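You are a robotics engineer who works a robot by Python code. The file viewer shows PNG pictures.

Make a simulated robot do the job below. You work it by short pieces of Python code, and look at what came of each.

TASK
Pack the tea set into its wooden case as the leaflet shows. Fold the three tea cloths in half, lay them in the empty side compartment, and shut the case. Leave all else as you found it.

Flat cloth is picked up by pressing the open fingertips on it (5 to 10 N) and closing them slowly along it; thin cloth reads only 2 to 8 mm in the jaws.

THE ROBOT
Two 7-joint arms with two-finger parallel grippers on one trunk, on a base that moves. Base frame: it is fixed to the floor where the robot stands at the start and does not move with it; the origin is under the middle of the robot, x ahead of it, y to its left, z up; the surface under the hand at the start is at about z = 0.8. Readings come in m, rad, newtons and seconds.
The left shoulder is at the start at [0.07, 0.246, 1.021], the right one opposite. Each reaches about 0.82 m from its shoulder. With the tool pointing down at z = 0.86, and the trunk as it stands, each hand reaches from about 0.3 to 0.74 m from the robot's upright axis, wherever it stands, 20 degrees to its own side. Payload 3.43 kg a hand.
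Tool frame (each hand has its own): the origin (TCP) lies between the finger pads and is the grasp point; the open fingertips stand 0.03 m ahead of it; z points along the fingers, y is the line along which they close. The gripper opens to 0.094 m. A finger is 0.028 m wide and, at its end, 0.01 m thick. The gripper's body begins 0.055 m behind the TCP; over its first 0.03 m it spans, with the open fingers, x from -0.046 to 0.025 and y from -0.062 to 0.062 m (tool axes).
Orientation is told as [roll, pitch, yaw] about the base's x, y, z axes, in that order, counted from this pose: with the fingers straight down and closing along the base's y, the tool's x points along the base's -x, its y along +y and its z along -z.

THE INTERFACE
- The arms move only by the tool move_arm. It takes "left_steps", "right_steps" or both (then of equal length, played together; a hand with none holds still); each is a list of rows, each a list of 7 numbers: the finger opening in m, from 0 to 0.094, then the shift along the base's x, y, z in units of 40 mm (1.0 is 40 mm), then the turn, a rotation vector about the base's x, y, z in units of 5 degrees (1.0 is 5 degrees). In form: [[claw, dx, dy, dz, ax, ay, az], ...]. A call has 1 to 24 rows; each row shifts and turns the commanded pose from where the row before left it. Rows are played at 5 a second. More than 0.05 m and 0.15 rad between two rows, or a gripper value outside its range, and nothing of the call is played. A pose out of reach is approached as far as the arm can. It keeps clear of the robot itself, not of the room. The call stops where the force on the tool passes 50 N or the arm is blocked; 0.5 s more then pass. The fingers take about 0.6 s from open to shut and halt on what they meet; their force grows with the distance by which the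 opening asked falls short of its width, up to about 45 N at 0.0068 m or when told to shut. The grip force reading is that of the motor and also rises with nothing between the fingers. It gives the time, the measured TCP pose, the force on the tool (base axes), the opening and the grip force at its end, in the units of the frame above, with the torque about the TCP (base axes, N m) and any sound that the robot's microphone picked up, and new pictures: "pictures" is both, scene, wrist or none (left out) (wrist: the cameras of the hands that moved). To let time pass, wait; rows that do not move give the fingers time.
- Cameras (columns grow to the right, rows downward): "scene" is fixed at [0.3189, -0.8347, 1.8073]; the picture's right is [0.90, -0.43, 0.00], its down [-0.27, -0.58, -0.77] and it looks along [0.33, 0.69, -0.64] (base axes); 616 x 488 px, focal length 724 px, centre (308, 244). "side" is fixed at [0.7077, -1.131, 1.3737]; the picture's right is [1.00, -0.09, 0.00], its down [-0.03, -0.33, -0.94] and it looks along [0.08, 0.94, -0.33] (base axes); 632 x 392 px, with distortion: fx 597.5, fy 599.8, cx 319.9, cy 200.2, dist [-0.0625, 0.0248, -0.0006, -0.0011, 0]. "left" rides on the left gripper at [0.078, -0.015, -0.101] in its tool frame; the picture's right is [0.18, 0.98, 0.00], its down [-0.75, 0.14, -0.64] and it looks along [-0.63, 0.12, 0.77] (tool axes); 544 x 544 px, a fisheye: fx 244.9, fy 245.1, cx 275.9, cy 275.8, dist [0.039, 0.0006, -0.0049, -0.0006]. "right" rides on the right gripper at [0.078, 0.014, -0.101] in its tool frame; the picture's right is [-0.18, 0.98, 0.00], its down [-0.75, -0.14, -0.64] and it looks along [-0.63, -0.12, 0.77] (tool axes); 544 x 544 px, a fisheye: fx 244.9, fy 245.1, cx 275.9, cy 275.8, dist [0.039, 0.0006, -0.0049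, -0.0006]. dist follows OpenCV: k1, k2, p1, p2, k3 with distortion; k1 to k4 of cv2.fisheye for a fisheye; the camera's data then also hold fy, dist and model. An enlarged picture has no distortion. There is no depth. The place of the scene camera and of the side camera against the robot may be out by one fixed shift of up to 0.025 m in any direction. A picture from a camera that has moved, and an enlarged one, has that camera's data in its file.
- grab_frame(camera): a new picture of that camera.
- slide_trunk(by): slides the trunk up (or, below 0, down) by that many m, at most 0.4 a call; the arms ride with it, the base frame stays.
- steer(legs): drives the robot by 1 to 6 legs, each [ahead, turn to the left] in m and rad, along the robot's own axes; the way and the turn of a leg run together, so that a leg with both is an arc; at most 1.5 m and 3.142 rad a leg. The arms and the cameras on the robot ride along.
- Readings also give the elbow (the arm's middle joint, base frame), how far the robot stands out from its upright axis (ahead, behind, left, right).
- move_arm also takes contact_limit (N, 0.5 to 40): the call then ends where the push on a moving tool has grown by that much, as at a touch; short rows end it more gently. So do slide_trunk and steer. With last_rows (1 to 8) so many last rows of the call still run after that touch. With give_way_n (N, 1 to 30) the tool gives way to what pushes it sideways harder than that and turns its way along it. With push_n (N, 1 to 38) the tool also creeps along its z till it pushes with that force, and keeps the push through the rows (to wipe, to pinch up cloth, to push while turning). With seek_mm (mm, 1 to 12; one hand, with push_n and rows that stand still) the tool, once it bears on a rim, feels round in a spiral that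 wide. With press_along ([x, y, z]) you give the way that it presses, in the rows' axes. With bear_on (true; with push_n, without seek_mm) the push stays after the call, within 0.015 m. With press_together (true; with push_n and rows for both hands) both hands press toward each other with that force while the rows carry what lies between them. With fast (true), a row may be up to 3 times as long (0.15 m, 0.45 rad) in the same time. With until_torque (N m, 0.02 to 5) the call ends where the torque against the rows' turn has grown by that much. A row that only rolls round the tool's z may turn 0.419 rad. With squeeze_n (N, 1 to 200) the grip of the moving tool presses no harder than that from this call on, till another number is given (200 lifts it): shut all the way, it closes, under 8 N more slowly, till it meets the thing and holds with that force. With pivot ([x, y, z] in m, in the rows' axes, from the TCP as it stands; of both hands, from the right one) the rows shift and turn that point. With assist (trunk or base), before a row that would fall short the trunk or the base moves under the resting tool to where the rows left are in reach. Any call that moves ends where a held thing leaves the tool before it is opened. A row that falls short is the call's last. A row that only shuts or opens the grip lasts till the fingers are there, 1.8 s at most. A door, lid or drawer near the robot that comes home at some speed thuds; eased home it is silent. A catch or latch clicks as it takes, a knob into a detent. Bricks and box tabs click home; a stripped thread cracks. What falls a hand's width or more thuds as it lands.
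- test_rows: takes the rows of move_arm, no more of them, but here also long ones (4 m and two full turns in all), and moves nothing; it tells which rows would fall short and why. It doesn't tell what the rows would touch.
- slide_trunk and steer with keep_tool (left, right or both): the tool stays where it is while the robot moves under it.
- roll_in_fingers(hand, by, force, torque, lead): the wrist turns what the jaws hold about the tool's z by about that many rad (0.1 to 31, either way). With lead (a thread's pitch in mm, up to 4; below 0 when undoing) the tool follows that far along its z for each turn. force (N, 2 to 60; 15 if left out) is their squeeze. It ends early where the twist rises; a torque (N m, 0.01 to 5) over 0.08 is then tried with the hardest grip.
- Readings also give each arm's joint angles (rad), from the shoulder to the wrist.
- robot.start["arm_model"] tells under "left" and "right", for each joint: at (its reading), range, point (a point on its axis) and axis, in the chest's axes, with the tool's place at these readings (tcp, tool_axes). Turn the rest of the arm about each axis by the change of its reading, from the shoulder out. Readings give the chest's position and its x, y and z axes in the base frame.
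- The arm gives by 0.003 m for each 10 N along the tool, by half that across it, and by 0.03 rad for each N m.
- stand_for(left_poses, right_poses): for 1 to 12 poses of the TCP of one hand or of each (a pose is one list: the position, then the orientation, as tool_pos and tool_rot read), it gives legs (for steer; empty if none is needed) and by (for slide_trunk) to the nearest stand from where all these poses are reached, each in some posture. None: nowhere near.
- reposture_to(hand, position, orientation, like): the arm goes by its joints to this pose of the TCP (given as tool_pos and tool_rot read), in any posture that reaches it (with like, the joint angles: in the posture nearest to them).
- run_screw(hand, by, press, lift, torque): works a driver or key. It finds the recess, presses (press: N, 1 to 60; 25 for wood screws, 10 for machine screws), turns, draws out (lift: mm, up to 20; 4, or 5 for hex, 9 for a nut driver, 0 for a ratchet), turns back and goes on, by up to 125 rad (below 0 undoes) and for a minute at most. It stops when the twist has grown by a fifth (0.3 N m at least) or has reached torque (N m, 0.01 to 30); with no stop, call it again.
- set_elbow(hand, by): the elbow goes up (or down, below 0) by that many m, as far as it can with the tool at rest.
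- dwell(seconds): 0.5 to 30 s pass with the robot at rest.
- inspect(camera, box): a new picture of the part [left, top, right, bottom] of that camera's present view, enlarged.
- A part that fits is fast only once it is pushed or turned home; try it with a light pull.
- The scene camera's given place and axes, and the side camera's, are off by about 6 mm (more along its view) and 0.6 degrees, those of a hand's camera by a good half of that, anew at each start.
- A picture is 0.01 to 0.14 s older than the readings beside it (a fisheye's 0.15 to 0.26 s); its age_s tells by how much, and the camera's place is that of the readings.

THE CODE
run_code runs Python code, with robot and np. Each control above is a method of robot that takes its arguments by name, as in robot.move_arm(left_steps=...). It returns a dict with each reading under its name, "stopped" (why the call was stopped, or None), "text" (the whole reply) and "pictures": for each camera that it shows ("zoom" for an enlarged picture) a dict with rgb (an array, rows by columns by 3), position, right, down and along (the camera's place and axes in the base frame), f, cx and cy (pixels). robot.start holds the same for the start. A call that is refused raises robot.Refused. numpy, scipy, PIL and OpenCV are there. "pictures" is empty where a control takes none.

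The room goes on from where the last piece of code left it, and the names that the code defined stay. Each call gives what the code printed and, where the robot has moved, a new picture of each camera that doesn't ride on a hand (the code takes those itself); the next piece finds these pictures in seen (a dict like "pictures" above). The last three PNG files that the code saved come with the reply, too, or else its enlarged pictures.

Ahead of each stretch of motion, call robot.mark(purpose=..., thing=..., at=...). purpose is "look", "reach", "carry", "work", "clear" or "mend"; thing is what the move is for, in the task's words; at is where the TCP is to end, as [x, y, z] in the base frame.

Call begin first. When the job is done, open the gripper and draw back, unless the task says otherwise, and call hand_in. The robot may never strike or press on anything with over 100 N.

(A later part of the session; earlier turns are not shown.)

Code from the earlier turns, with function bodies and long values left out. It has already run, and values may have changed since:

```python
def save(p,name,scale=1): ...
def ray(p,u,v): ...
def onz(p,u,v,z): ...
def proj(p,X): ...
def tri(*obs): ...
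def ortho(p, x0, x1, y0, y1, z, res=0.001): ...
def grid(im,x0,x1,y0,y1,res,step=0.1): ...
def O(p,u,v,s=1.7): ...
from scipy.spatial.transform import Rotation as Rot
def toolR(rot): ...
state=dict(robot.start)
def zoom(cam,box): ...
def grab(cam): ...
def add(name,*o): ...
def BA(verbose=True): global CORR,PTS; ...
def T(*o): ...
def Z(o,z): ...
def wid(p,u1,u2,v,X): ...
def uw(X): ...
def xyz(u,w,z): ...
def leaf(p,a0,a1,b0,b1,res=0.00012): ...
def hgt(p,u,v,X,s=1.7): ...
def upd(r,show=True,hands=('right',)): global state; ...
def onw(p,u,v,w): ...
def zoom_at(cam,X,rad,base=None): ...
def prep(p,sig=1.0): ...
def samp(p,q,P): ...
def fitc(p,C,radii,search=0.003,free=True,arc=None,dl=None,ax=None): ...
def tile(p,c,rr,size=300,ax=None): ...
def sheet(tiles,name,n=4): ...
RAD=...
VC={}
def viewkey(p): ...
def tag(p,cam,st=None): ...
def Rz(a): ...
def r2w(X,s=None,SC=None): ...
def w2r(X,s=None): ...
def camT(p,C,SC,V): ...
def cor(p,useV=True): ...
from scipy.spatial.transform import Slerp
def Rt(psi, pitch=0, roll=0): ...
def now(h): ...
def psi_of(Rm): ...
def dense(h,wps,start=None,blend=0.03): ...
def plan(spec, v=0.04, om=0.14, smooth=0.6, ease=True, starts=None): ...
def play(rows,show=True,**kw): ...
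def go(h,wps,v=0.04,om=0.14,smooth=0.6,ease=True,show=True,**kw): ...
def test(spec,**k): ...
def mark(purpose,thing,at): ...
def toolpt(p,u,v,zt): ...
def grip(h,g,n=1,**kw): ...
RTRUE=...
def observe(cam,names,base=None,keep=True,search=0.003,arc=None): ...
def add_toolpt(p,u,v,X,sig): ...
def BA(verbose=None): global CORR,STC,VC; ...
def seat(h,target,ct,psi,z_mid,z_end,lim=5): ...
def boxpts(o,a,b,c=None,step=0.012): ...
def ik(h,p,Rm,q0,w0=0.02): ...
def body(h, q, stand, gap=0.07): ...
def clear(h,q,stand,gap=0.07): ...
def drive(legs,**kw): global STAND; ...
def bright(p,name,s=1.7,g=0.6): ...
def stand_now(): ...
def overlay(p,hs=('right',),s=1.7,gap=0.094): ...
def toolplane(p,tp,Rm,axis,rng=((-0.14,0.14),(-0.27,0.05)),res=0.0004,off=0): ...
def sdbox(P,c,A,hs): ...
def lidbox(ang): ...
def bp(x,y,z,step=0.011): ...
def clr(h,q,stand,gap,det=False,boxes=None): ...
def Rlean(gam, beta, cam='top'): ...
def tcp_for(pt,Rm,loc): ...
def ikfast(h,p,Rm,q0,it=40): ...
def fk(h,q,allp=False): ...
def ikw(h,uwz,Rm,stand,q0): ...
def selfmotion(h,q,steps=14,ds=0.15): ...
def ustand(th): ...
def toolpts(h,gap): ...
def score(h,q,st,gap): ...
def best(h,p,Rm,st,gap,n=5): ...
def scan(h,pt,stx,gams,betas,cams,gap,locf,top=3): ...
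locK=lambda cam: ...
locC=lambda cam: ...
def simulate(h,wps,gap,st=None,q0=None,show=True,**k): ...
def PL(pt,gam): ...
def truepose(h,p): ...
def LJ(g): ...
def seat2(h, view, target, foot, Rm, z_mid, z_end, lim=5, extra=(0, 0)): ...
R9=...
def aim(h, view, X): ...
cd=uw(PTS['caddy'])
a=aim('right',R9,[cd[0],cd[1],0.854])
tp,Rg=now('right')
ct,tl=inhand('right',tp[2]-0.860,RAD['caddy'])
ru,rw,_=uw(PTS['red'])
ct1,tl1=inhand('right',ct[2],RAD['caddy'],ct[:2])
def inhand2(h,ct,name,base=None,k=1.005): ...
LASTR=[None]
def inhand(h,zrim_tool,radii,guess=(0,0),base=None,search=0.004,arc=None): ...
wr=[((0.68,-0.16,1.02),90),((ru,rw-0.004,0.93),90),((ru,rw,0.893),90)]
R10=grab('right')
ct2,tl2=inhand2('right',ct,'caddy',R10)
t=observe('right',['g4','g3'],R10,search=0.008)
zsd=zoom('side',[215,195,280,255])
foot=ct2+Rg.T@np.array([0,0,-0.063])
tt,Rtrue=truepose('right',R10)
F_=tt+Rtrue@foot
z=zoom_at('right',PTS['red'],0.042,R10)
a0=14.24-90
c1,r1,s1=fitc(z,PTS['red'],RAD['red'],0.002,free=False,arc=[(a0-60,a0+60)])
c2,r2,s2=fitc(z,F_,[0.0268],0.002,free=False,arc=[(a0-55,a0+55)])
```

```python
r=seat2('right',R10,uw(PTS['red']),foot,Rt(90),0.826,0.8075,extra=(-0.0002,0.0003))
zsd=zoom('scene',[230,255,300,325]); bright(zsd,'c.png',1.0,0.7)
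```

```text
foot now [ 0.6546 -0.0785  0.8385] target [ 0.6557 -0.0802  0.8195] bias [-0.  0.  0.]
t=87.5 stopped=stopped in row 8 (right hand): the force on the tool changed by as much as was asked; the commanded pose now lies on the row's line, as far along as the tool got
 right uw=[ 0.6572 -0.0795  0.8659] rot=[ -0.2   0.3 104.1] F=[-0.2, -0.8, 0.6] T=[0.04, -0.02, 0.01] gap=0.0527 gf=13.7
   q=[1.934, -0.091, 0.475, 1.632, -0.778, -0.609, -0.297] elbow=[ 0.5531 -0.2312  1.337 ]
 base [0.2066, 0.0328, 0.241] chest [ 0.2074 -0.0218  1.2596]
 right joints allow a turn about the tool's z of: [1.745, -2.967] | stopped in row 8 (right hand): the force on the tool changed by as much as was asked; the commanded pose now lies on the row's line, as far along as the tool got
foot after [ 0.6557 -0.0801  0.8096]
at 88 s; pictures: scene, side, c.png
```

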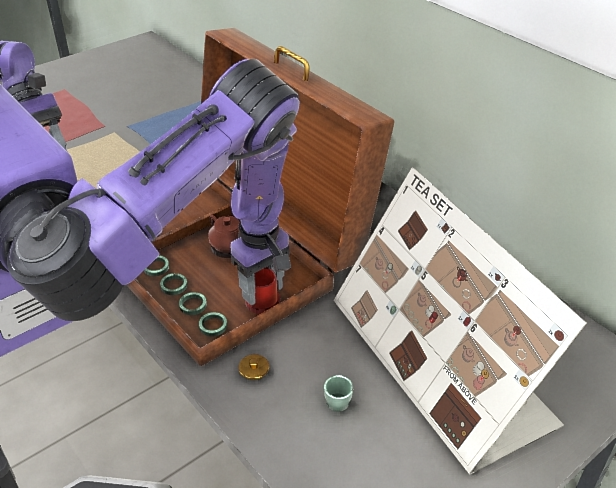

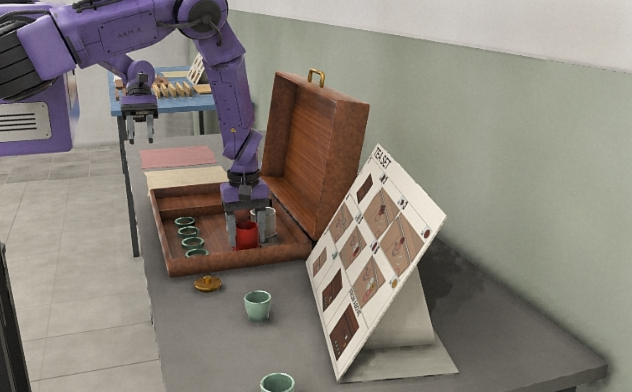

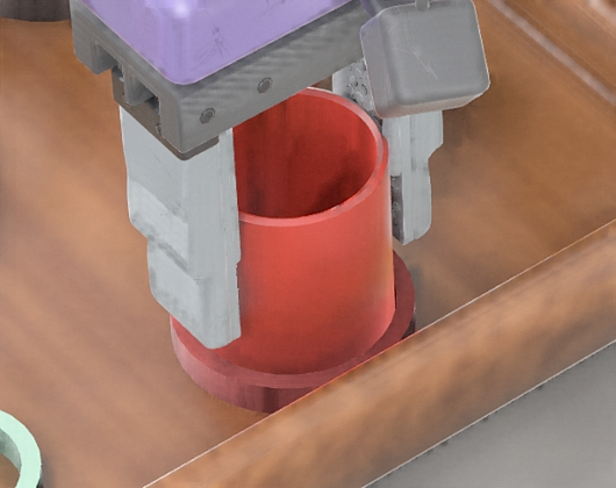

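```python
p=uw(now('right')[0]); gu,gw,_=uw(PTS['gold'])
mark('clear','red caddy',(p[0],p[1],0.92))
r=grip('right',0.07,show=False)
mark('reach','gold caddy lid',(gu,gw,0.842))
wr=[((p[0],p[1],0.925),90,0.07),((0.57,-0.175,0.925),90,0.04),((gu,gw,0.875),90,0.04)]
o=simulate('right',wr,None)
r=go('right',wr,v=0.03)
R11=grab('right'); save(R11,'a.png',1.3)
zk=zoom_at('right',xyz(gu,gw,0.81),0.036,R11); c,rr,s=fitc(zk,xyz(gu,gw,0.8075),[0.0268],0.004); print(uw(c),rr,s)
c2,rr2,s=fitc(zk,xyz(gu,gw,0.8195),[0.0075],0.004); print(uw(c2),rr2,s)
sheet([tile(zk,c,rr,400),tile(zk,c2,rr2,400)],'b.png',2); print(uw(now('right')[0]))
```

```text
sim: max err 0.0001 q end [ 2.19 -0.21  0.16  2.17 -1.13 -0.02 -0.18] {'fin-case': (0.015, 0), 'fin-lid': (0.093, 0), 'body-case': (0.094, 7), 'body-lid': (0.097, 0), 'fin-leaf': (0.1, 0)}
t=90.7 stopped=None
 right uw=[ 0.5519 -0.1939  0.875 ] rot=[  0.   -0.3 104.2] F=[-0.4, -0.1, -0.4] T=[0.02, -0.04, 0.0] gap=0.0397 gf=0.1
   q=[2.189, -0.206, 0.161, 2.169, -1.072, -0.009, -0.243] elbow=[ 0.5231 -0.207   1.399 ]
 base [0.2066, 0.0328, 0.241] chest [ 0.2073 -0.022   1.2596]
 right joints allow a turn about the tool's z of: [6.283, -3.142]
[ 0.5507 -0.1968  0.8075] [0.0267] 0.3128905900431242
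[ 0.5508 -0.1968  0.8195] [0.0074] 0.26011158319919647
[ 0.5504 -0.1955  0.875 ]
at 91 s; pictures: scene, side, a.png, b.png
```

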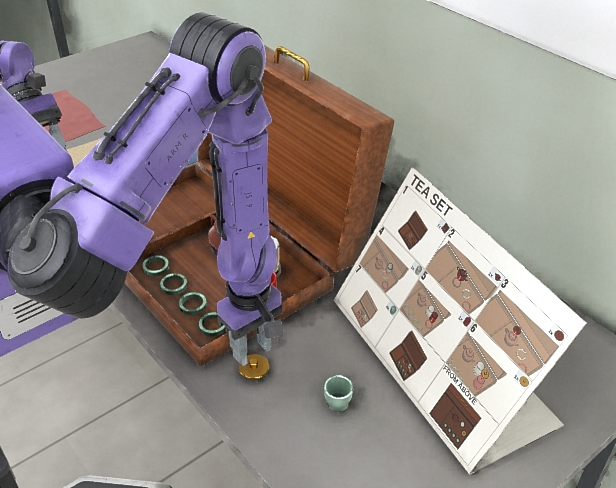

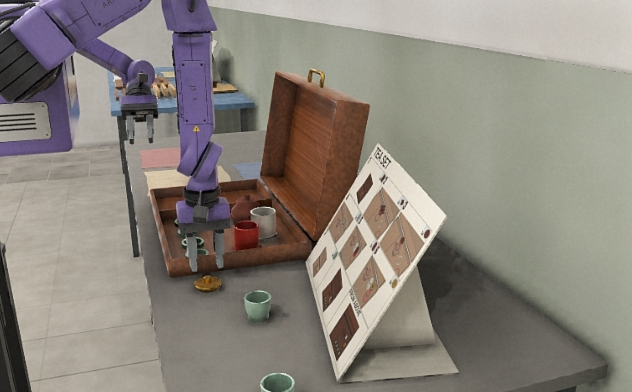

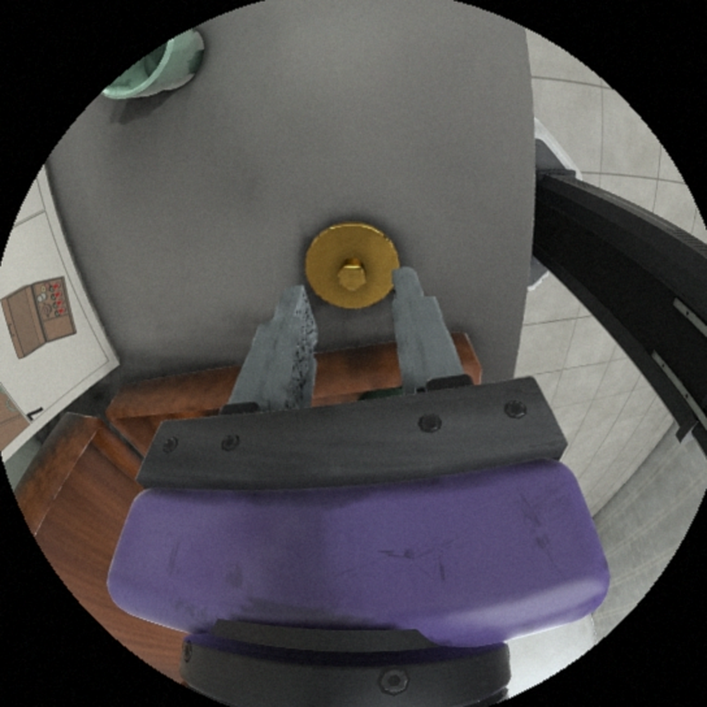

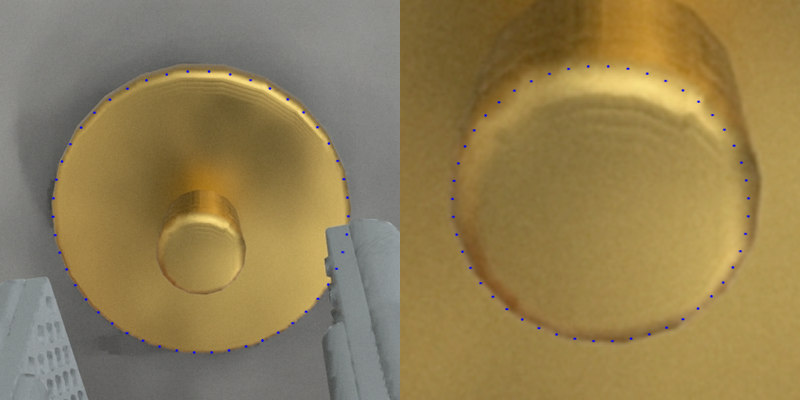

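```python
gu,gw=0.5507,-0.1962
r=go('right',[((gu,gw,0.8425),90,0.034)],v=0.015,show=False)
print(state['right_wrist_force'],state['right_joint angles'])
r=grip('right',0.0,squeeze_n=15)
tp,Rg=now('right'); print(uw(tp))
zk=zoom_at('right',xyz(gu,gw,0.81),0.036); c,rr,s=fitc(zk,xyz(gu,gw,0.8075),[0.0268],0.003,free=False,arc=[(a0-50,a0+50)]); print(uw(c))
HG=Rg.T@(xyz(uw(tp)[0],gw,0.7978)-tp); print(HG)
mark('carry','gold caddy lid',(ru,rw,0.912))
wr=[((gu,gw,0.90),90),((0.585,-0.16,0.945),90),((ru,rw,0.94),90)]
o=simulate('right',wr,0.015,v=0.025); print([x[2].round(1).tolist() for x in o])
r=go('right',wr,v=0.025)
R12=grab('right'); save(R12,'a.png',1.3)
zsd=zoom('side',[220,190,275,240]); bright(zsd,'c.png',1.3,0.7)
t=observe('right',['g4'],R12,search=0.004); BA()
PTS['caddyIn']=PTS['red']+[0,0,0.0532]; RAD['caddyIn']=RAD['caddy']; RTRUE['caddyIn']=RTRUE['caddy']
tt,Rtrue=truepose('right',R12); print(uw(tt+Rtrue@HG),'side px',proj(cor(zsd),[tt+Rtrue@HG+[0,0,0.008],PTS['caddyIn']])*1.3)
```

```text
[-0.2, -0.8, 0.0] [2.08, -0.312, 0.103, 2.091, -1.051, 0.073, -0.243]
t=93.6 stopped=None
 right uw=[ 0.5529 -0.194   0.843 ] rot=[  0.1   0.5 104.1] F=[-0.2, -1.4, 0.1] T=[0.12, -0.03, 0.0] gap=0.0143 gf=12.0
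   q=[2.08, -0.312, 0.103, 2.089, -1.049, 0.07, -0.241] elbow=[ 0.5303 -0.1789  1.368 ]
 base [0.2066, 0.0328, 0.241] chest [ 0.2074 -0.0218  1.2596]
 left_mean force: [-3.2, 1.94, 0.04] | right_mean force: [-0.38, -0.77, -0.24] | right joints allow a turn about the tool's z of: [6.283, -0.349]
[ 0.5514 -0.1955  0.843 ]
[ 0.5515 -0.1949  0.8075]
[ 0.0003 -0.0001  0.0452]
sim: max err 0.0001 q end [ 2.12 -0.    0.56  1.75 -0.68 -0.73 -0.31] {'fin-case': (0.05, 0), 'body-case': (0.074, 0), 'body-lid': (0.106, 10), 'arm-case': (0.108, 0), 'body-table': (0.111, 0)}
[[2.1, -0.3, 0.1, 2.1, -1.1, 0.0, -0.2], [2.2, -0.2, 0.2, 2.2, -1.1, -0.0, -0.2], [2.3, -0.1, 0.2, 2.2, -1.1, -0.1, -0.2], [2.3, -0.0, 0.3, 2.2, -1.0, -0.3, -0.3], [2.3, 0.0, 0.3, 2.2, -0.9, -0.4, -0.3], [2.3, 0.1, 0.4, 2.1, -0.9, -0.5, -0.3], [2.3, 0.1, 0.4, 2.0, -0.8, -0.5, -0.3], [2.2, 0.1, 0.5, 2.0, -0.8, -0.6, -0.3], [2.2, 0.0, 0.5, 1.9, -0.7, -0.7, -0.3], [2.1, 0.0, 0.5, 1.8, -0.7, -0.7, -0.3], [2.1, -0.0, 0.6, 1.8, -0.7, -0.7, -0.3]]
t=96.3 stopped=None
 right uw=[ 0.6567 -0.0792  0.9395] rot=[  0.   -0.4 104.1] F=[-0.7, -0.9, -1.4] T=[0.13, -0.1, -0.02] gap=0.0143 gf=12.0
   q=[2.114, 0.009, 0.56, 1.758, -0.696, -0.726, -0.304] elbow=[ 0.5361 -0.2578  1.388 ]
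 base [0.2066, 0.0328, 0.241] chest [ 0.2073 -0.0219  1.2603]
 right joints allow a turn about the tool's z of: [1.92, -3.142]
right g4 [-0.5 -0.2] [20.1 25.2] 0.98
[ 0.6554 -0.0803  0.894 ] side px [[387.9673 230.8555]
 [394.0854 358.996 ]]
at 96 s; pictures: scene, side, a.png, c.png
```

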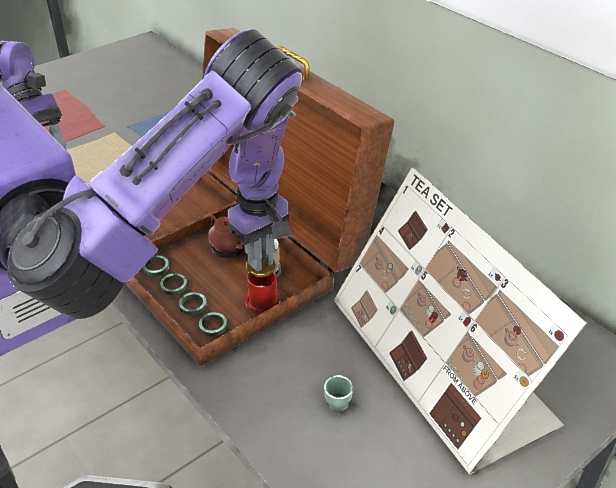

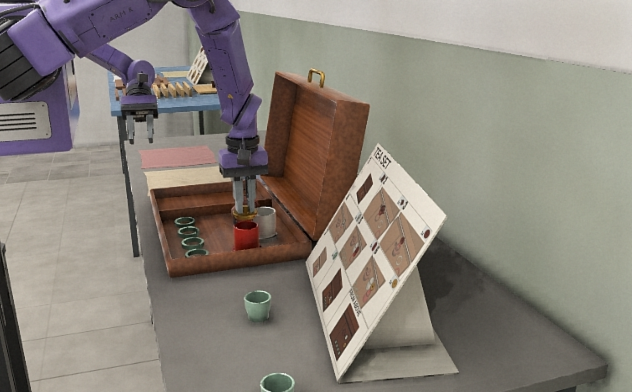

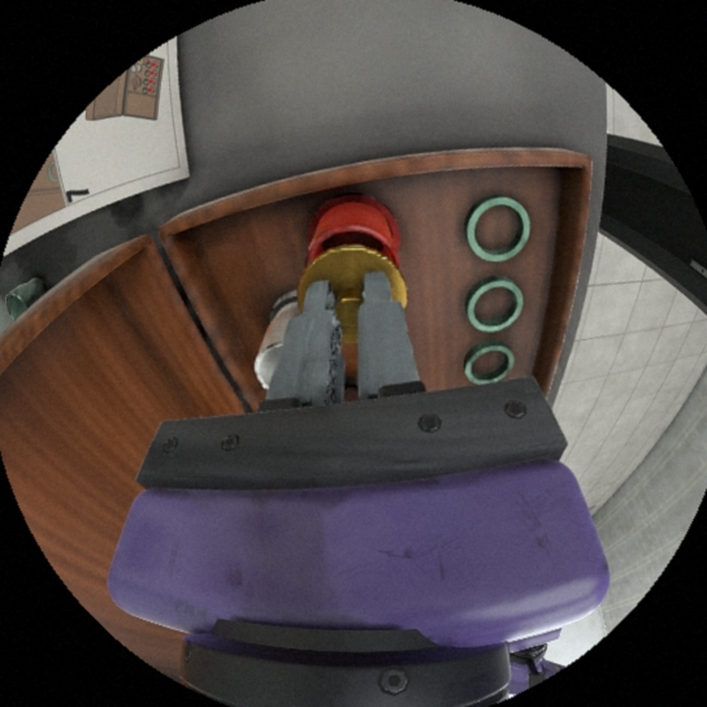

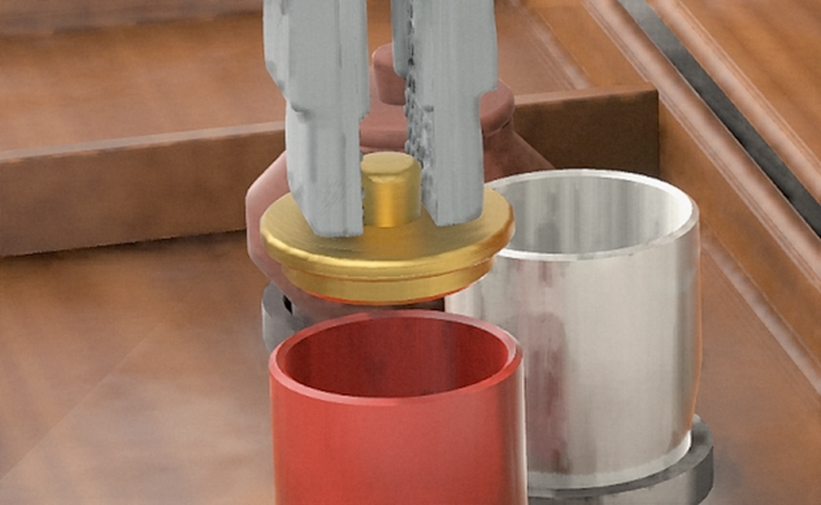

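```python
r=seat2('right',R12,uw(PTS['caddyIn']),HG,Rt(90),0.879,0.8635,lim=4,extra=(0.0004,0))
zsd=zoom('side',[220,190,275,240]); bright(zsd,'c.png',1.0,0.7)
```

```text
foot now [ 0.6554 -0.0803  0.894 ] target [ 0.6557 -0.0802  0.8727] bias [0.0001 0.0001 0.    ]
t=98.7 stopped=stopped in row 8 (right hand): the force on the tool changed by as much as was asked; the commanded pose now lies on the row's line, as far along as the tool got
 right uw=[ 0.658  -0.0784  0.9118] rot=[ -0.1   0.2 104.1] F=[-0.3, -0.1, 0.0] T=[0.05, -0.04, 0.0] gap=0.0143 gf=13.6
   q=[2.049, -0.038, 0.527, 1.71, -0.723, -0.682, -0.3] elbow=[ 0.5434 -0.2452  1.37  ]
 base [0.2066, 0.0328, 0.241] chest [ 0.2075 -0.0216  1.2602]
 right joints allow a turn about the tool's z of: [1.745, -3.142] | stopped in row 8 (right hand): the force on the tool changed by as much as was asked; the commanded pose now lies on the row's line, as far along as the tool got
foot after [ 0.6569 -0.08    0.8666]
at 99 s; pictures: scene, side, c.png
```

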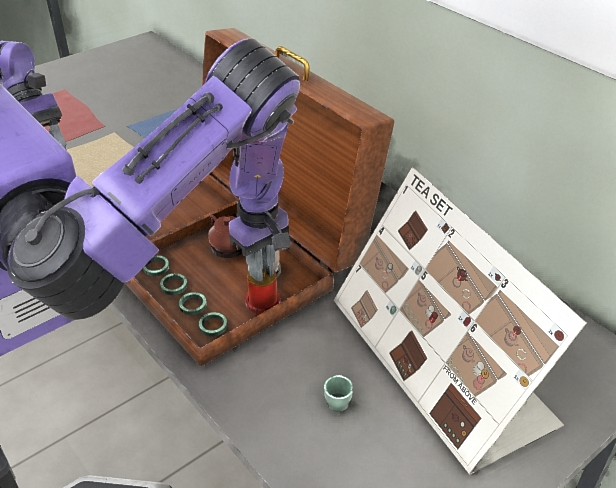

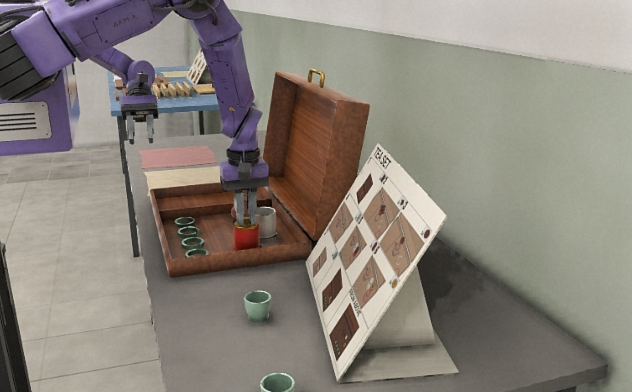

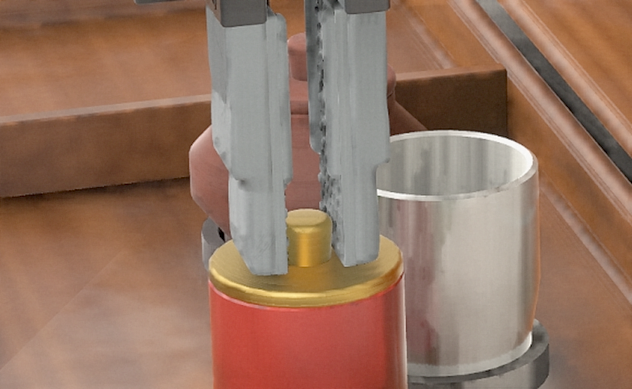

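```python
p=uw(now('right')[0]); cu,cw,_=uw(PTS['cup1']); g=uw(PTS['g2'])
wr=[((p[0],p[1],0.945),90,0.04),((0.635,-0.27,0.94),90,0.068),((cu,cw,0.895),90,0.068)]
wr2=[((cu,cw,0.847),),((cu,cw,0.905),),((0.57,-0.17,0.925),),((g[0],g[1]-0.01,0.92),),((g[0],g[1],0.859),)]
o=simulate('right',wr+wr2,0.06); print([x[2].round(1).tolist() for x in o[::2]]); test({'right':wr+wr2})
mark('clear','gold caddy lid',(p[0],p[1],0.945))
r=grip('right',0.032,show=False)
mark('reach','tea cup',(cu,cw,0.847))
r=go('right',wr,v=0.035)
R13=grab('right'); t=observe('right',['cup1'],R13,search=0.004); BA(); print(uw(PTS['cup1']),uw(truepose('right',R13)[0])); sheet(t,'b.png',1)
```

```text
sim: max err 0.0002 q end [ 1.85 -0.38  0.7   1.59 -0.96 -0.74  0.25] {'fin-case': (-0.009, 23), 'fin-leaf': (0.072, 9), 'body-case': (0.076, 23), 'body-leaf': (0.098, 9), 'arm-case': (0.098, 23)}
[[2.1, -0.0, 0.5, 1.7, -0.7, -0.7, -0.3], [2.2, 0.1, 0.5, 1.9, -0.8, -0.7, -0.4], [2.2, 0.3, 0.3, 2.0, -0.9, -0.6, -0.5], [2.3, 0.5, 0.2, 2.0, -1.0, -0.6, -0.6], [2.2, 0.5, 0.1, 2.0, -1.1, -0.5, -0.7], [2.2, 0.5, 0.1, 2.0, -1.1, -0.5, -0.7], [2.3, 0.4, 0.1, 2.1, -1.1, -0.4, -0.5], [2.3, 0.1, 0.3, 2.2, -1.1, -0.4, -0.3], [2.3, -0.0, 0.4, 2.1, -1.0, -0.4, -0.1], [2.2, -0.2, 0.6, 2.0, -0.8, -0.5, -0.0], [2.2, -0.3, 0.7, 1.8, -0.7, -0.6, 0.1], [1.9, -0.4, 0.7, 1.6, -0.9, -0.7, 0.2]]
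24 rows: every row is in reach
t=102.1 stopped=None
 right uw=[ 0.6183 -0.3389  0.8958] rot=[  0.5  -0.1 104.2] F=[-0.1, -0.2, -0.8] T=[0.01, -0.01, 0.0] gap=0.0682 gf=0.1
   q=[2.208, 0.562, 0.099, 1.983, -1.054, -0.513, -0.707] elbow=[ 0.4892 -0.4223  1.384 ]
 base [0.2066, 0.0328, 0.241] chest [ 0.2074 -0.0215  1.2609]
 right joints allow a turn about the tool's z of: [5.585, -2.443]
right cup1 [1.4 0.4] [20.9 24. ] 0.71
[ 0.6173 -0.3399  0.8395] [ 0.616  -0.3401  0.8956]
at 102 s; pictures: scene, side, b.png
```

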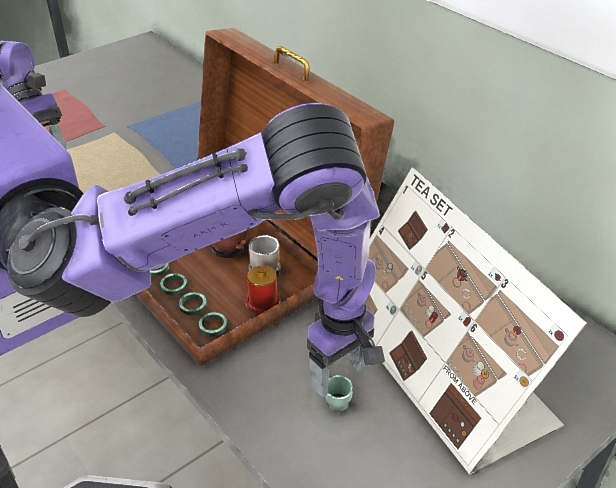

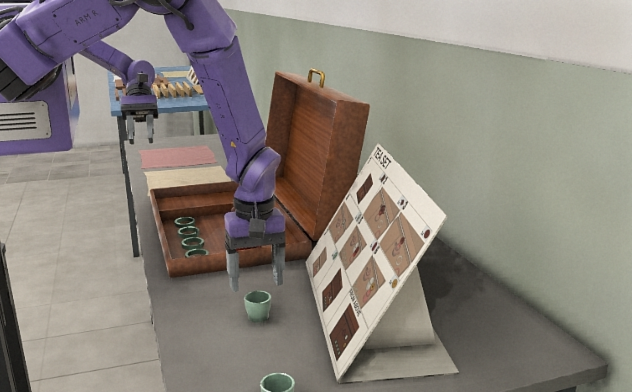

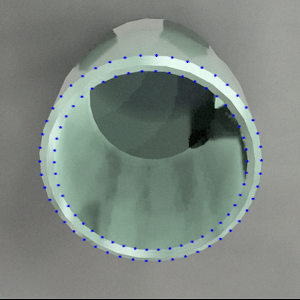

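```python
def pick_cup(h,name,view):
    global Rg,ct
    c=uw(PTS[name]); a=aim(h,view,[c[0],c[1],0.847])
    go(h,[(a,90)],v=0.025,show=False); r=grip(h,0.0,squeeze_n=12)
    tp,Rg=now(h); ct,tl=inhand2(h,np.array([0,0,tp[2]-0.8397]),'cup1'); return a,tl
def check_over(h,nest,others):
    global foot,RV
    RV=grab(h); ct2,tl2=inhand2(h,ct,'cup1',RV); t=observe(h,others,RV,search=0.006); BA()
    foot=ct2+Rg.T@np.array([0,0,-0.042]); tt,Rtrue=truepose(h,RV); F_=tt+Rtrue@foot
    z=zoom_at(h,PTS[nest],0.034,RV); a0=14.24-90
    c1,r1,s1=fitc(z,PTS[nest],RAD[nest],0.002,free=False,arc=[(a0-60,a0+60)])
    c2,r2,s2=fitc(z,F_,[0.0188],0.002,free=False,arc=[(a0-55,a0+55)])
    print('ring seen',uw(c1),uw(PTS[nest]),'foot seen',uw(c2),uw(F_)); sheet([tl2,tile(z,c1,r1),tile(z,c2,r2)]+t,'b.png',3+len(t))
    return (uw(c1)-uw(PTS[nest]))[:2]-(uw(c2)-uw(F_))[:2]
a,tl=pick_cup('right','cup1',R13)
g=uw(PTS['g2']); mark('carry','tea cup',(g[0],g[1],0.859))
r=go('right',[((a[0],a[1]+0.005,0.905),90),((0.565,-0.17,0.925),90),((g[0],g[1]-0.012,0.918),90),((g[0],g[1],0.884),90)],v=0.04)
ex=check_over('right','g2',['g3']); print(ex)
```

```text
t=105.3 stopped=None
 right uw=[ 0.6195 -0.3385  0.8471] rot=[ -0.2  -0.1 104.2] F=[0.0, -0.5, 0.4] T=[0.05, 0.05, 0.01] gap=0.0450 gf=11.3
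   q=[2.039, 0.489, 0.106, 1.887, -1.136, -0.377, -0.67] elbow=[ 0.5164 -0.4044  1.35  ]
 base [0.2066, 0.0328, 0.241] chest [ 0.2073 -0.0219  1.2609]
 left_mean force: [-2.6, 1.53, 0.73] | right_mean force: [-0.21, -0.57, -0.19] | right joints allow a turn about the tool's z of: [5.585, -2.443]
in hand [0.3 0.  7.4] [20.9 23.9] 0.55
  scaled [0.1 0.  7.6]
t=108.6 stopped=None
 right uw=[0.5494 0.0642 0.8842] rot=[ -0.1   0.  104.2] F=[-0.4, -0.2, -0.4] T=[0.04, -0.05, 0.01] gap=0.0450 gf=11.2
   q=[1.869, -0.304, 0.787, 1.642, -1.005, -0.833, 0.305] elbow=[ 0.54   -0.1649  1.32  ]
 base [0.2066, 0.0328, 0.241] chest [ 0.2074 -0.0219  1.2608]
 right joints allow a turn about the tool's z of: [0.524, -3.491]
in hand [0.  0.2 7.6] [20.9 24. ] 0.62
  scaled [0.  0.2 7.6]
right g3 [-0.7  0.1] [19.8 24.9] 0.95
ring seen [0.5479 0.0623 0.8192] [0.5479 0.0627 0.8192] foot seen [0.5484 0.063  0.835 ] [0.5482 0.0625 0.835 ]
[-0.0002 -0.0009]
at 109 s; pictures: scene, side, b.png
```

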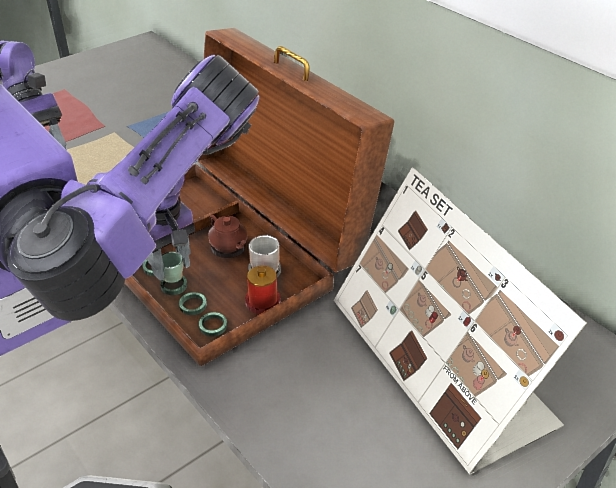

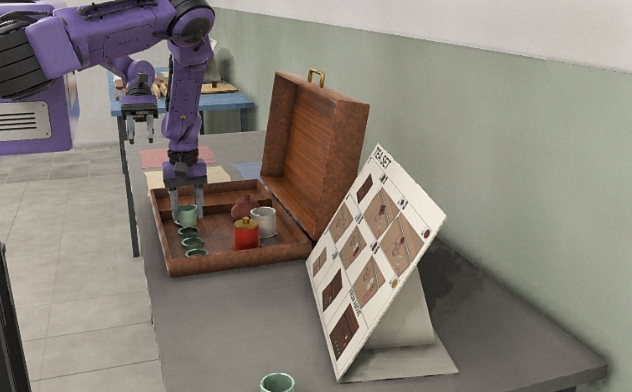

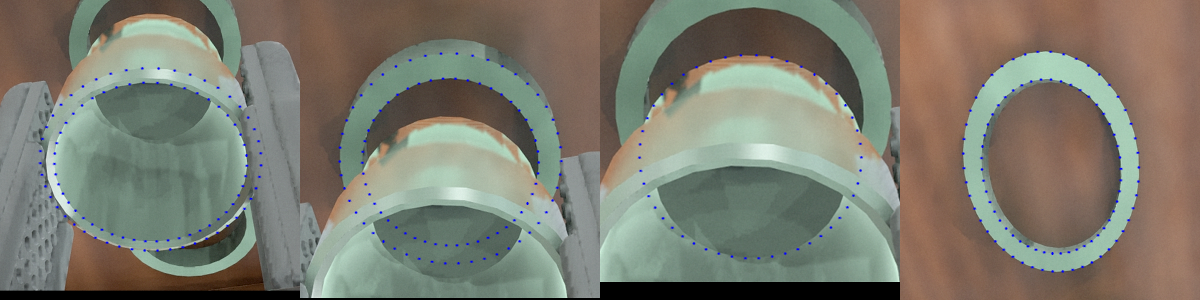

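```python
def footz(h): tn,Rn=now(h); return (tn+Rn@foot)[2]
r=seat2('right',RV,uw(PTS['g2']),foot,Rt(90),0.826,0.8075,extra=0.6*ex)
if footz('right')<0.8115:
    p=uw(now('right')[0]); mark('clear','tea cup',(p[0],p[1],0.91))
    grip('right',0.062,show=False)
    cu,cw,_=uw(PTS['cup2']); mark('reach','tea cup',(cu,cw,0.847))
    wr=[((p[0],p[1],0.915),90,0.062),((0.555,-0.15,0.935),90,0.068),((cu,cw+0.04,0.92),90),((cu,cw,0.895),90)]
    o=simulate('right',wr,0.06)
    r=go('right',wr,v=0.045)
    R14=grab('right'); t=observe('right',['cup2'],R14,search=0.004); BA(); print(uw(PTS['cup2']),uw(truepose('right',R14)[0])); sheet(t,'b.png',1)
```

```text
foot now [0.5482 0.0625 0.835 ] target [0.5479 0.0627 0.8192] bias [ 0.0003 -0.0002  0.    ]
t=110.8 stopped=stopped in row 7 (right hand): the force on the tool changed by as much as was asked; the commanded pose now lies on the row's line, as far along as the tool got
 right uw=[0.5489 0.0635 0.8597] rot=[ -0.1  -0.1 104.3] F=[-0.6, -0.5, -0.9] T=[0.07, -0.08, -0.01] gap=0.0450 gf=10.9
   q=[1.688, -0.222, 0.843, 1.595, -1.189, -0.955, 0.398] elbow=[ 0.5543 -0.1861  1.275 ]
 base [0.2066, 0.0328, 0.241] chest [ 0.2076 -0.0215  1.2624]
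 right joints allow a turn about the tool's z of: [1.396, -3.491] | stopped in row 7 (right hand): the force on the tool changed by as much as was asked; the commanded pose now lies on the row's line, as far along as the tool got
foot after [0.5477 0.0619 0.8101]
sim: max err 0.0001 q end [ 2.79  1.51 -0.21  1.59 -1.19 -1.18 -1.26] {'fin-case': (0.009, 0), 'fin-leaf': (0.079, 19), 'body-case': (0.094, 0), 'body-leaf': (0.106, 19), 'arm-case': (0.116, 0)}
t=116.2 stopped=None
 right uw=[ 0.5873 -0.5902  0.8952] rot=[  0.2  -0.1 104.3] F=[-0.3, -0.1, -0.4] T=[0.0, -0.04, 0.0] gap=0.0691 gf=0.0
   q=[2.552, 1.312, -0.148, 1.58, -1.028, -0.981, -1.36] elbow=[ 0.3359 -0.5505  1.303 ]
 base [0.2066, 0.0328, 0.241] chest [ 0.2075 -0.0215  1.2617]
 right joints allow a turn about the tool's z of: [5.76, -1.745]
right cup2 [0.9 0.2] [20.9 24. ] 0.67
[ 0.5845 -0.591   0.84  ] [ 0.584  -0.5916  0.895 ]
at 116 s; pictures: scene, side, b.png
```

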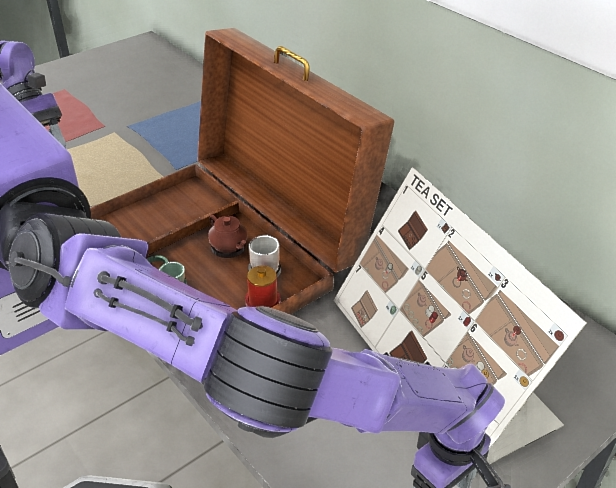

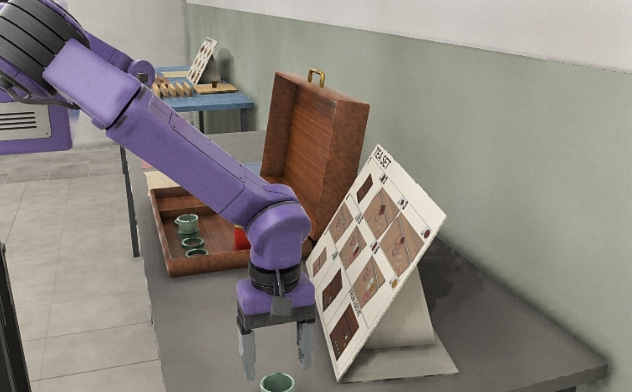

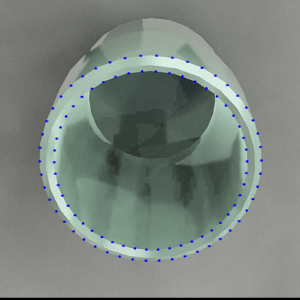

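```python
a,tl=pick_cup('right','cup2',R14)
g=uw(PTS['g3']); mark('carry','tea cup',(g[0],g[1],0.859))
wr=[((a[0],a[1]+0.01,0.90),90),((0.562,-0.20,0.922),90),((g[0],g[1]-0.012,0.915),90),((g[0],g[1],0.884),90)]
o=simulate('right',wr,0.046)
r=go('right',wr,v=0.042)
ex=check_over('right','g3',['g4']); print(ex)
```

```text
t=119.2 stopped=None
 right uw=[ 0.5881 -0.5895  0.8468] rot=[  0.    0.3 104.8] F=[-0.6, -0.6, -0.1] T=[0.08, -0.05, 0.0] gap=0.0462 gf=11.5
   q=[2.121, 1.269, 0.141, 1.485, -1.018, -0.827, -1.428] elbow=[ 0.3653 -0.5446  1.284 ]
 base [0.2066, 0.0328, 0.241] chest [ 0.2073 -0.022   1.2617]
 left_mean force: [-2.86, 2.11, 0.37] | right_mean force: [-0.37, -0.5, -0.24] | right joints allow a turn about the tool's z of: [5.76, -1.571]
in hand [0.2 0.1 7.1] [21.  23.8] 0.57
  scaled [-0.1  0.1  7.5]
sim: max err 0.0001 q end [ 1.83 -0.05  0.79  1.85 -1.25 -0.87  0.4 ] {'fin-case': (0.016, 17), 'fin-leaf': (0.07, 0), 'body-leaf': (0.09, 0), 'body-case': (0.101, 17), 'body-table': (0.122, 0)}
t=123.1 stopped=None
 right uw=[ 0.5488 -0.0038  0.8842] rot=[  0.2   0.  104.2] F=[-0.5, -0.5, -0.8] T=[0.07, -0.07, -0.01] gap=0.0459 gf=10.8
   q=[1.833, -0.051, 0.794, 1.847, -1.246, -0.874, 0.396] elbow=[ 0.5592 -0.2358  1.317 ]
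 base [0.2066, 0.0327, 0.241] chest [ 0.2074 -0.0221  1.2625]
 right joints allow a turn about the tool's z of: [2.094, -3.491]
in hand [0.1 0.2 7.5] [21.  24.1] 0.57
  scaled [0.4 0.3 7.1]
right g4 [-0.1 -0.6] [19.9 25. ] 1.01
ring seen [ 0.548  -0.0056  0.8191] [ 0.5479 -0.0053  0.8191] foot seen [ 0.5475 -0.0046  0.8354] [ 0.5472 -0.005   0.8354]
[-0.0001 -0.0007]
at 123 s; pictures: scene, side, b.png
```

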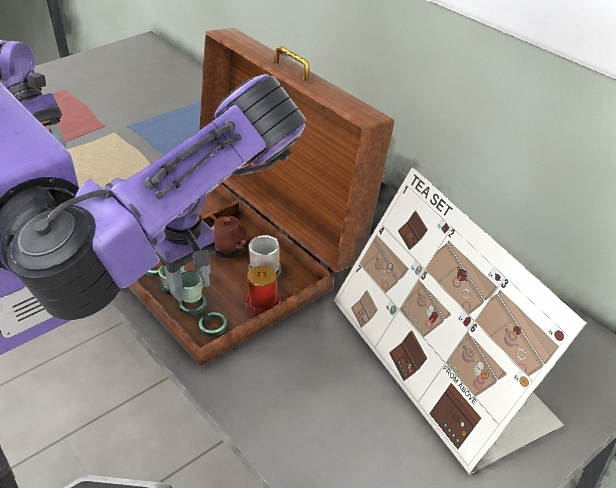

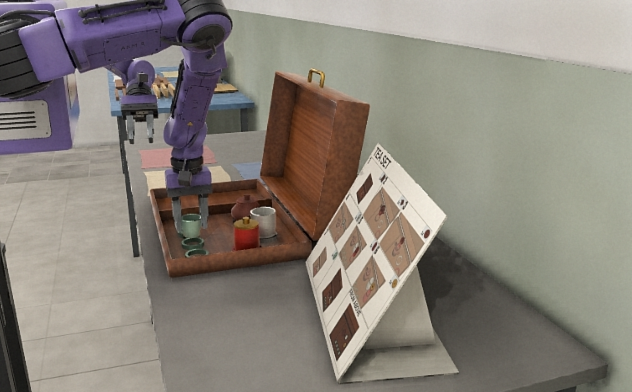

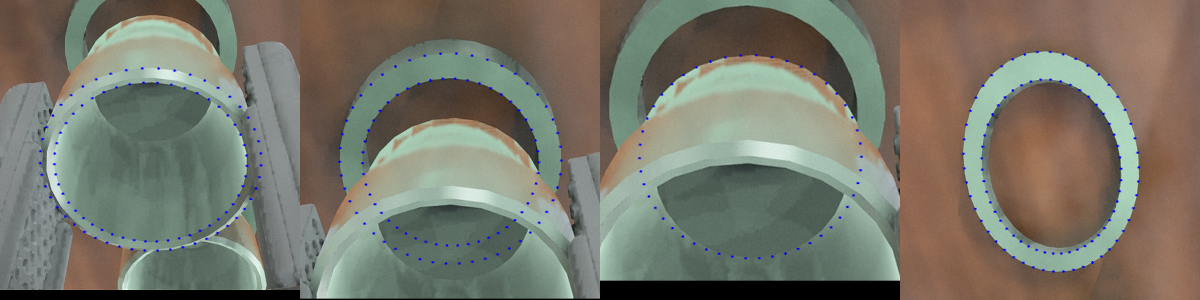

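```python
r=seat2('right',RV,uw(PTS['g3']),foot,Rt(90),0.826,0.8075,extra=0.6*ex)
c3=uw(PTS['cup3']); print(c3)
def simq(h,poses,st,q0,gap,n=8):
    # poses: [(uwz,R),...] straight lines between them, from q0 at poses[0]
    q=q0; worst={}; emax=0; qs=[]
    for (p0,Ra),(p1,Rb) in zip(poses[:-1],poses[1:]):
        sl=Slerp([0,1],Rot.from_matrix([Ra,Rb]))
        for t in np.linspace(0,1,n+1)[1:]:
            q,e=ikw(h,np.array(p0)+t*(np.array(p1)-p0),sl(t).as_matrix(),st,q); emax=max(emax,e); qs.append(q)
            for k,v in clr(h,q,st,gap,True).items(): worst[k]=min(worst.get(k,9),v)
    return q,emax,dict(sorted(worst.items(),key=lambda kv:kv[1])[:4])
def elbow(h,q,st): return Rz(np.radians(st[2]))@fk(h,q,True)[2][3]+[st[0],st[1],st[3]]
qn=np.array(state['right_joint angles'])
for stx in((0.465,-0.024,0,1.26),(0.437,0.008,15,1.26)):
    for gam,beta in((-90,0),(-90,12),(-75,12),(-70,20)):
        Rm=Rlean(gam,beta,'bottom'); pg=tcp_for([c3[0],c3[1],0.829],Rm,[0,0,0.018]); top=((0.99,-0.23,1.16),Rt(90))
        q0,e=ikw('right',*top,stx,np.array([2.5,0.49,0.545,1.66,-0.35,-1.4,-0.6])); o=[]
        for x in selfmotion('right',q0,6,0.25):
            q,e,w_=simq('right',[top,(pg+[0,-0.03,0.10],Rm),(pg+[0,0,0.05],Rm),(pg,Rm)],stx,x,0.064,4); o.append((min(w_.values()) if e<0.001 else -1,elbow('right',x,stx).round(3),w_))
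        o.sort(key=lambda x:-x[0]); print(stx,gam,beta,o[0][1:],'| now-like',[x for x in o if abs(x[1][2]-1.456)<0.02][:1])
```

```text
foot now [ 0.5472 -0.005   0.8354] target [ 0.5479 -0.0053  0.8191] bias [0.0001 0.0004 0.    ]
t=125.4 stopped=stopped in row 7 (right hand): the force on the tool changed by as much as was asked; the commanded pose now lies on the row's line, as far along as the tool got
 right uw=[ 0.5496 -0.0038  0.8594] rot=[  0.1  -0.1 104.3] F=[0.0, -0.6, -0.9] T=[0.07, 0.01, 0.0] gap=0.0459 gf=11.0
   q=[1.778, -0.084, 0.752, 1.796, -1.29, -0.833, 0.396] elbow=[ 0.5604 -0.2268  1.3   ]
 base [0.2066, 0.0327, 0.241] chest [ 0.2074 -0.0218  1.2624]
 right joints allow a turn about the tool's z of: [2.094, -3.491] | stopped in row 7 (right hand): the force on the tool changed by as much as was asked; the commanded pose now lies on the row's line, as far along as the tool got
foot after [ 0.5481 -0.0049  0.8103]
[ 1.0191 -0.1217  0.8398]
(0.465, -0.024, 0, 1.26) -90 0 (array([ 0.72 , -0.41 ,  1.436]), {'arm-lid': 0.017, 'arm-leaf': 0.02, 'body-leaf': 0.037, 'fin-leaf': 0.039}) | now-like [(0.012, array([ 0.714, -0.388,  1.457]), {'arm-lid': 0.012, 'arm-leaf': 0.024, 'body-leaf': 0.037, 'fin-leaf': 0.039})]
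(0.465, -0.024, 0, 1.26) -90 12 (array([ 0.698, -0.307,  1.498]), {'arm-leaf': 0.021, 'arm-lid': 0.034, 'body-leaf': 0.037, 'fin-leaf': 0.039}) | now-like [(0.019, array([ 0.708, -0.363,  1.475]), {'arm-leaf': 0.019, 'body-leaf': 0.037, 'fin-leaf': 0.039, 'arm-lid': 0.043})]
(0.465, -0.024, 0, 1.26) -75 12 (array([ 0.695, -0.277,  1.503]), {'arm-leaf': 0.026, 'arm-lid': 0.033, 'body-wall': 0.035, 'fin-leaf': 0.038}) | now-like [(0.023, array([ 0.708, -0.363,  1.475]), {'arm-leaf': 0.023, 'body-wall': 0.035, 'fin-leaf': 0.038, 'body-leaf': 0.039})]
(0.465, -0.024, 0, 1.26) -70 20 (array([ 0.698, -0.307,  1.498]), {'body-wall': 0.028, 'arm-leaf': 0.028, 'arm-wall': 0.029, 'fin-leaf': 0.039}) | now-like [(0.024, array([ 0.708, -0.363,  1.475]), {'arm-leaf': 0.024, 'body-wall': 0.028, 'arm-wall': 0.029, 'fin-leaf': 0.039})]
(0.437, 0.008, 15, 1.26) -90 0 (array([ 0.724, -0.435,  1.364]), {'arm-leaf': 0.024, 'arm-lid': 0.025, 'body-leaf': 0.037, 'fin-leaf': 0.039}) | now-like [(0.016, array([ 0.71 , -0.392,  1.44 ]), {'arm-lid': 0.016, 'arm-leaf': 0.034, 'body-leaf': 0.037, 'fin-leaf': 0.039})]
(0.437, 0.008, 15, 1.26) -90 12 (array([ 0.699, -0.279,  1.511]), {'arm-leaf': 0.03, 'arm-lid': 0.033, 'body-leaf': 0.037, 'fin-leaf': 0.039}) | now-like [(0.026, array([ 0.706, -0.368,  1.464]), {'arm-leaf': 0.026, 'body-leaf': 0.037, 'fin-leaf': 0.039, 'body-wall': 0.046})]
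(0.437, 0.008, 15, 1.26) -75 12 (array([ 0.699, -0.279,  1.511]), {'body-wall': 0.035, 'arm-leaf': 0.036, 'fin-leaf': 0.038, 'arm-lid': 0.038}) | now-like [(0.031, array([ 0.706, -0.368,  1.464]), {'arm-leaf': 0.031, 'body-wall': 0.035, 'fin-leaf': 0.038, 'body-leaf': 0.039})]
(0.437, 0.008, 15, 1.26) -70 20 (array([ 0.71 , -0.392,  1.44 ]), {'body-wall': 0.028, 'arm-wall': 0.029, 'arm-leaf': 0.032, 'fin-leaf': 0.039}) | now-like [(0.028, array([ 0.71 , -0.392,  1.44 ]), {'body-wall': 0.028, 'arm-wall': 0.029, 'arm-leaf': 0.032, 'fin-leaf': 0.039})]
at 125 s; pictures: scene, side
```

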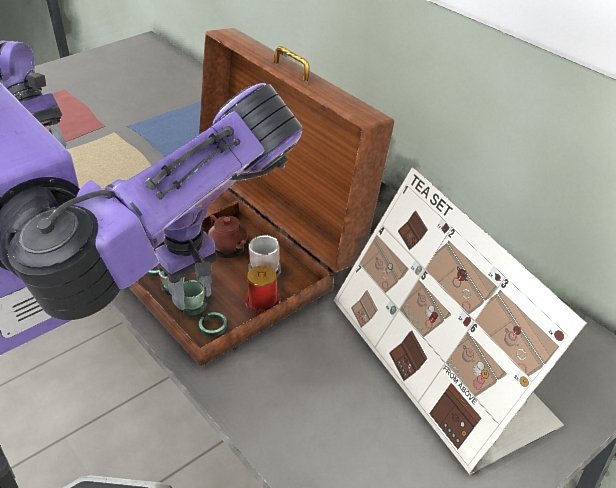

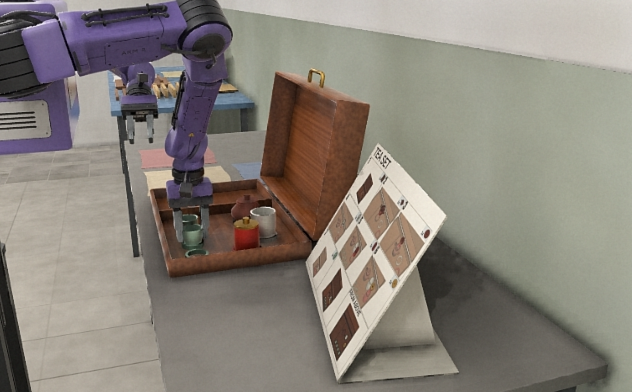

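```python
p=uw(now('right')[0]); mark('clear','tea cup',(p[0],p[1],0.91))
grip('right',0.062,show=False)
mark('reach','tea cup',(c3[0],c3[1],0.847))
wr=[((p[0],p[1],0.92),90,0.062),((0.64,-0.20,1.03),90,0.066),((0.679,-0.396,1.16),90)]
o=simulate('right',wr,0.06)
r=go('right',wr,v=0.045)
r=drive([[0.234,np.radians(15.3)]])
R15=grab('right'); bright(R15,'a.png',1.3,0.75); print(stand_now())
t=observe('right',['cup3','g4'],R15,search=0.008); BA(); sheet(t,'b.png',2); print(stand_now(),uw(PTS['cup3']))
```

```text
sim: max err 0.0000 q end [ 2.6   1.09  0.57  1.81 -0.64 -1.75 -0.57] {'fin-case': (0.013, 0), 'body-case': (0.098, 0), 'arm-case': (0.12, 0), 'body-table': (0.138, 0), 'body-lid': (0.146, 7)}
t=130.0 stopped=None
 right uw=[ 0.6808 -0.3941  1.1591] rot=[ -0.5   0.2 104.6] F=[-0.4, 0.0, -0.9] T=[-0.01, -0.03, -0.02] gap=0.0651 gf=0.1
   q=[2.611, 1.094, 0.562, 1.819, -0.649, -1.742, -0.572] elbow=[ 0.3685 -0.5196  1.377 ]
 base [0.2066, 0.0327, 0.241] chest [ 0.2074 -0.0219  1.2624]
 right joints allow a turn about the tool's z of: [4.887, -2.618]
t=132.4 stopped=None
 left uw=[0.5893 0.4479 1.001 ] rot=[  0.   45.1 114.6] F=[-3.0, 1.3, 0.0] T=[-0.12, -0.29, 0.18] gap=0.0384 gf=0.0
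   q=[0.967, 2.009, 1.602, 2.094, 2.021, 1.372, -2.374] elbow=[0.2941 0.5083 1.318 ]
 right uw=[ 0.9891 -0.2285  1.1598] rot=[ -0.3   0.1 119.9] F=[-0.2, -0.6, -0.2] T=[0.08, -0.01, -0.01] gap=0.0651 gf=0.1
   q=[2.609, 1.089, 0.562, 1.813, -0.642, -1.744, -0.576] elbow=[ 0.7225 -0.4299  1.377 ]
 base [0.4206, 0.1128, 0.505] chest [0.4339 0.0059 1.2624]
(np.float64(0.4326400928384717), np.float64(0.004905334017422344), np.float64(14.596228562356751), np.float64(1.2624))
right cup3 [ 0.3 -2.7] [20.9 24. ] 0.67
right g4 [-0.5  0. ] [20.  25.2] 0.75
(np.float64(0.4323134001428268), np.float64(0.004815266087861503), np.float64(14.884755862124607), np.float64(1.2624)) [ 1.0191 -0.1218  0.84  ]
at 132 s; pictures: scene, side, a.png, b.png
```

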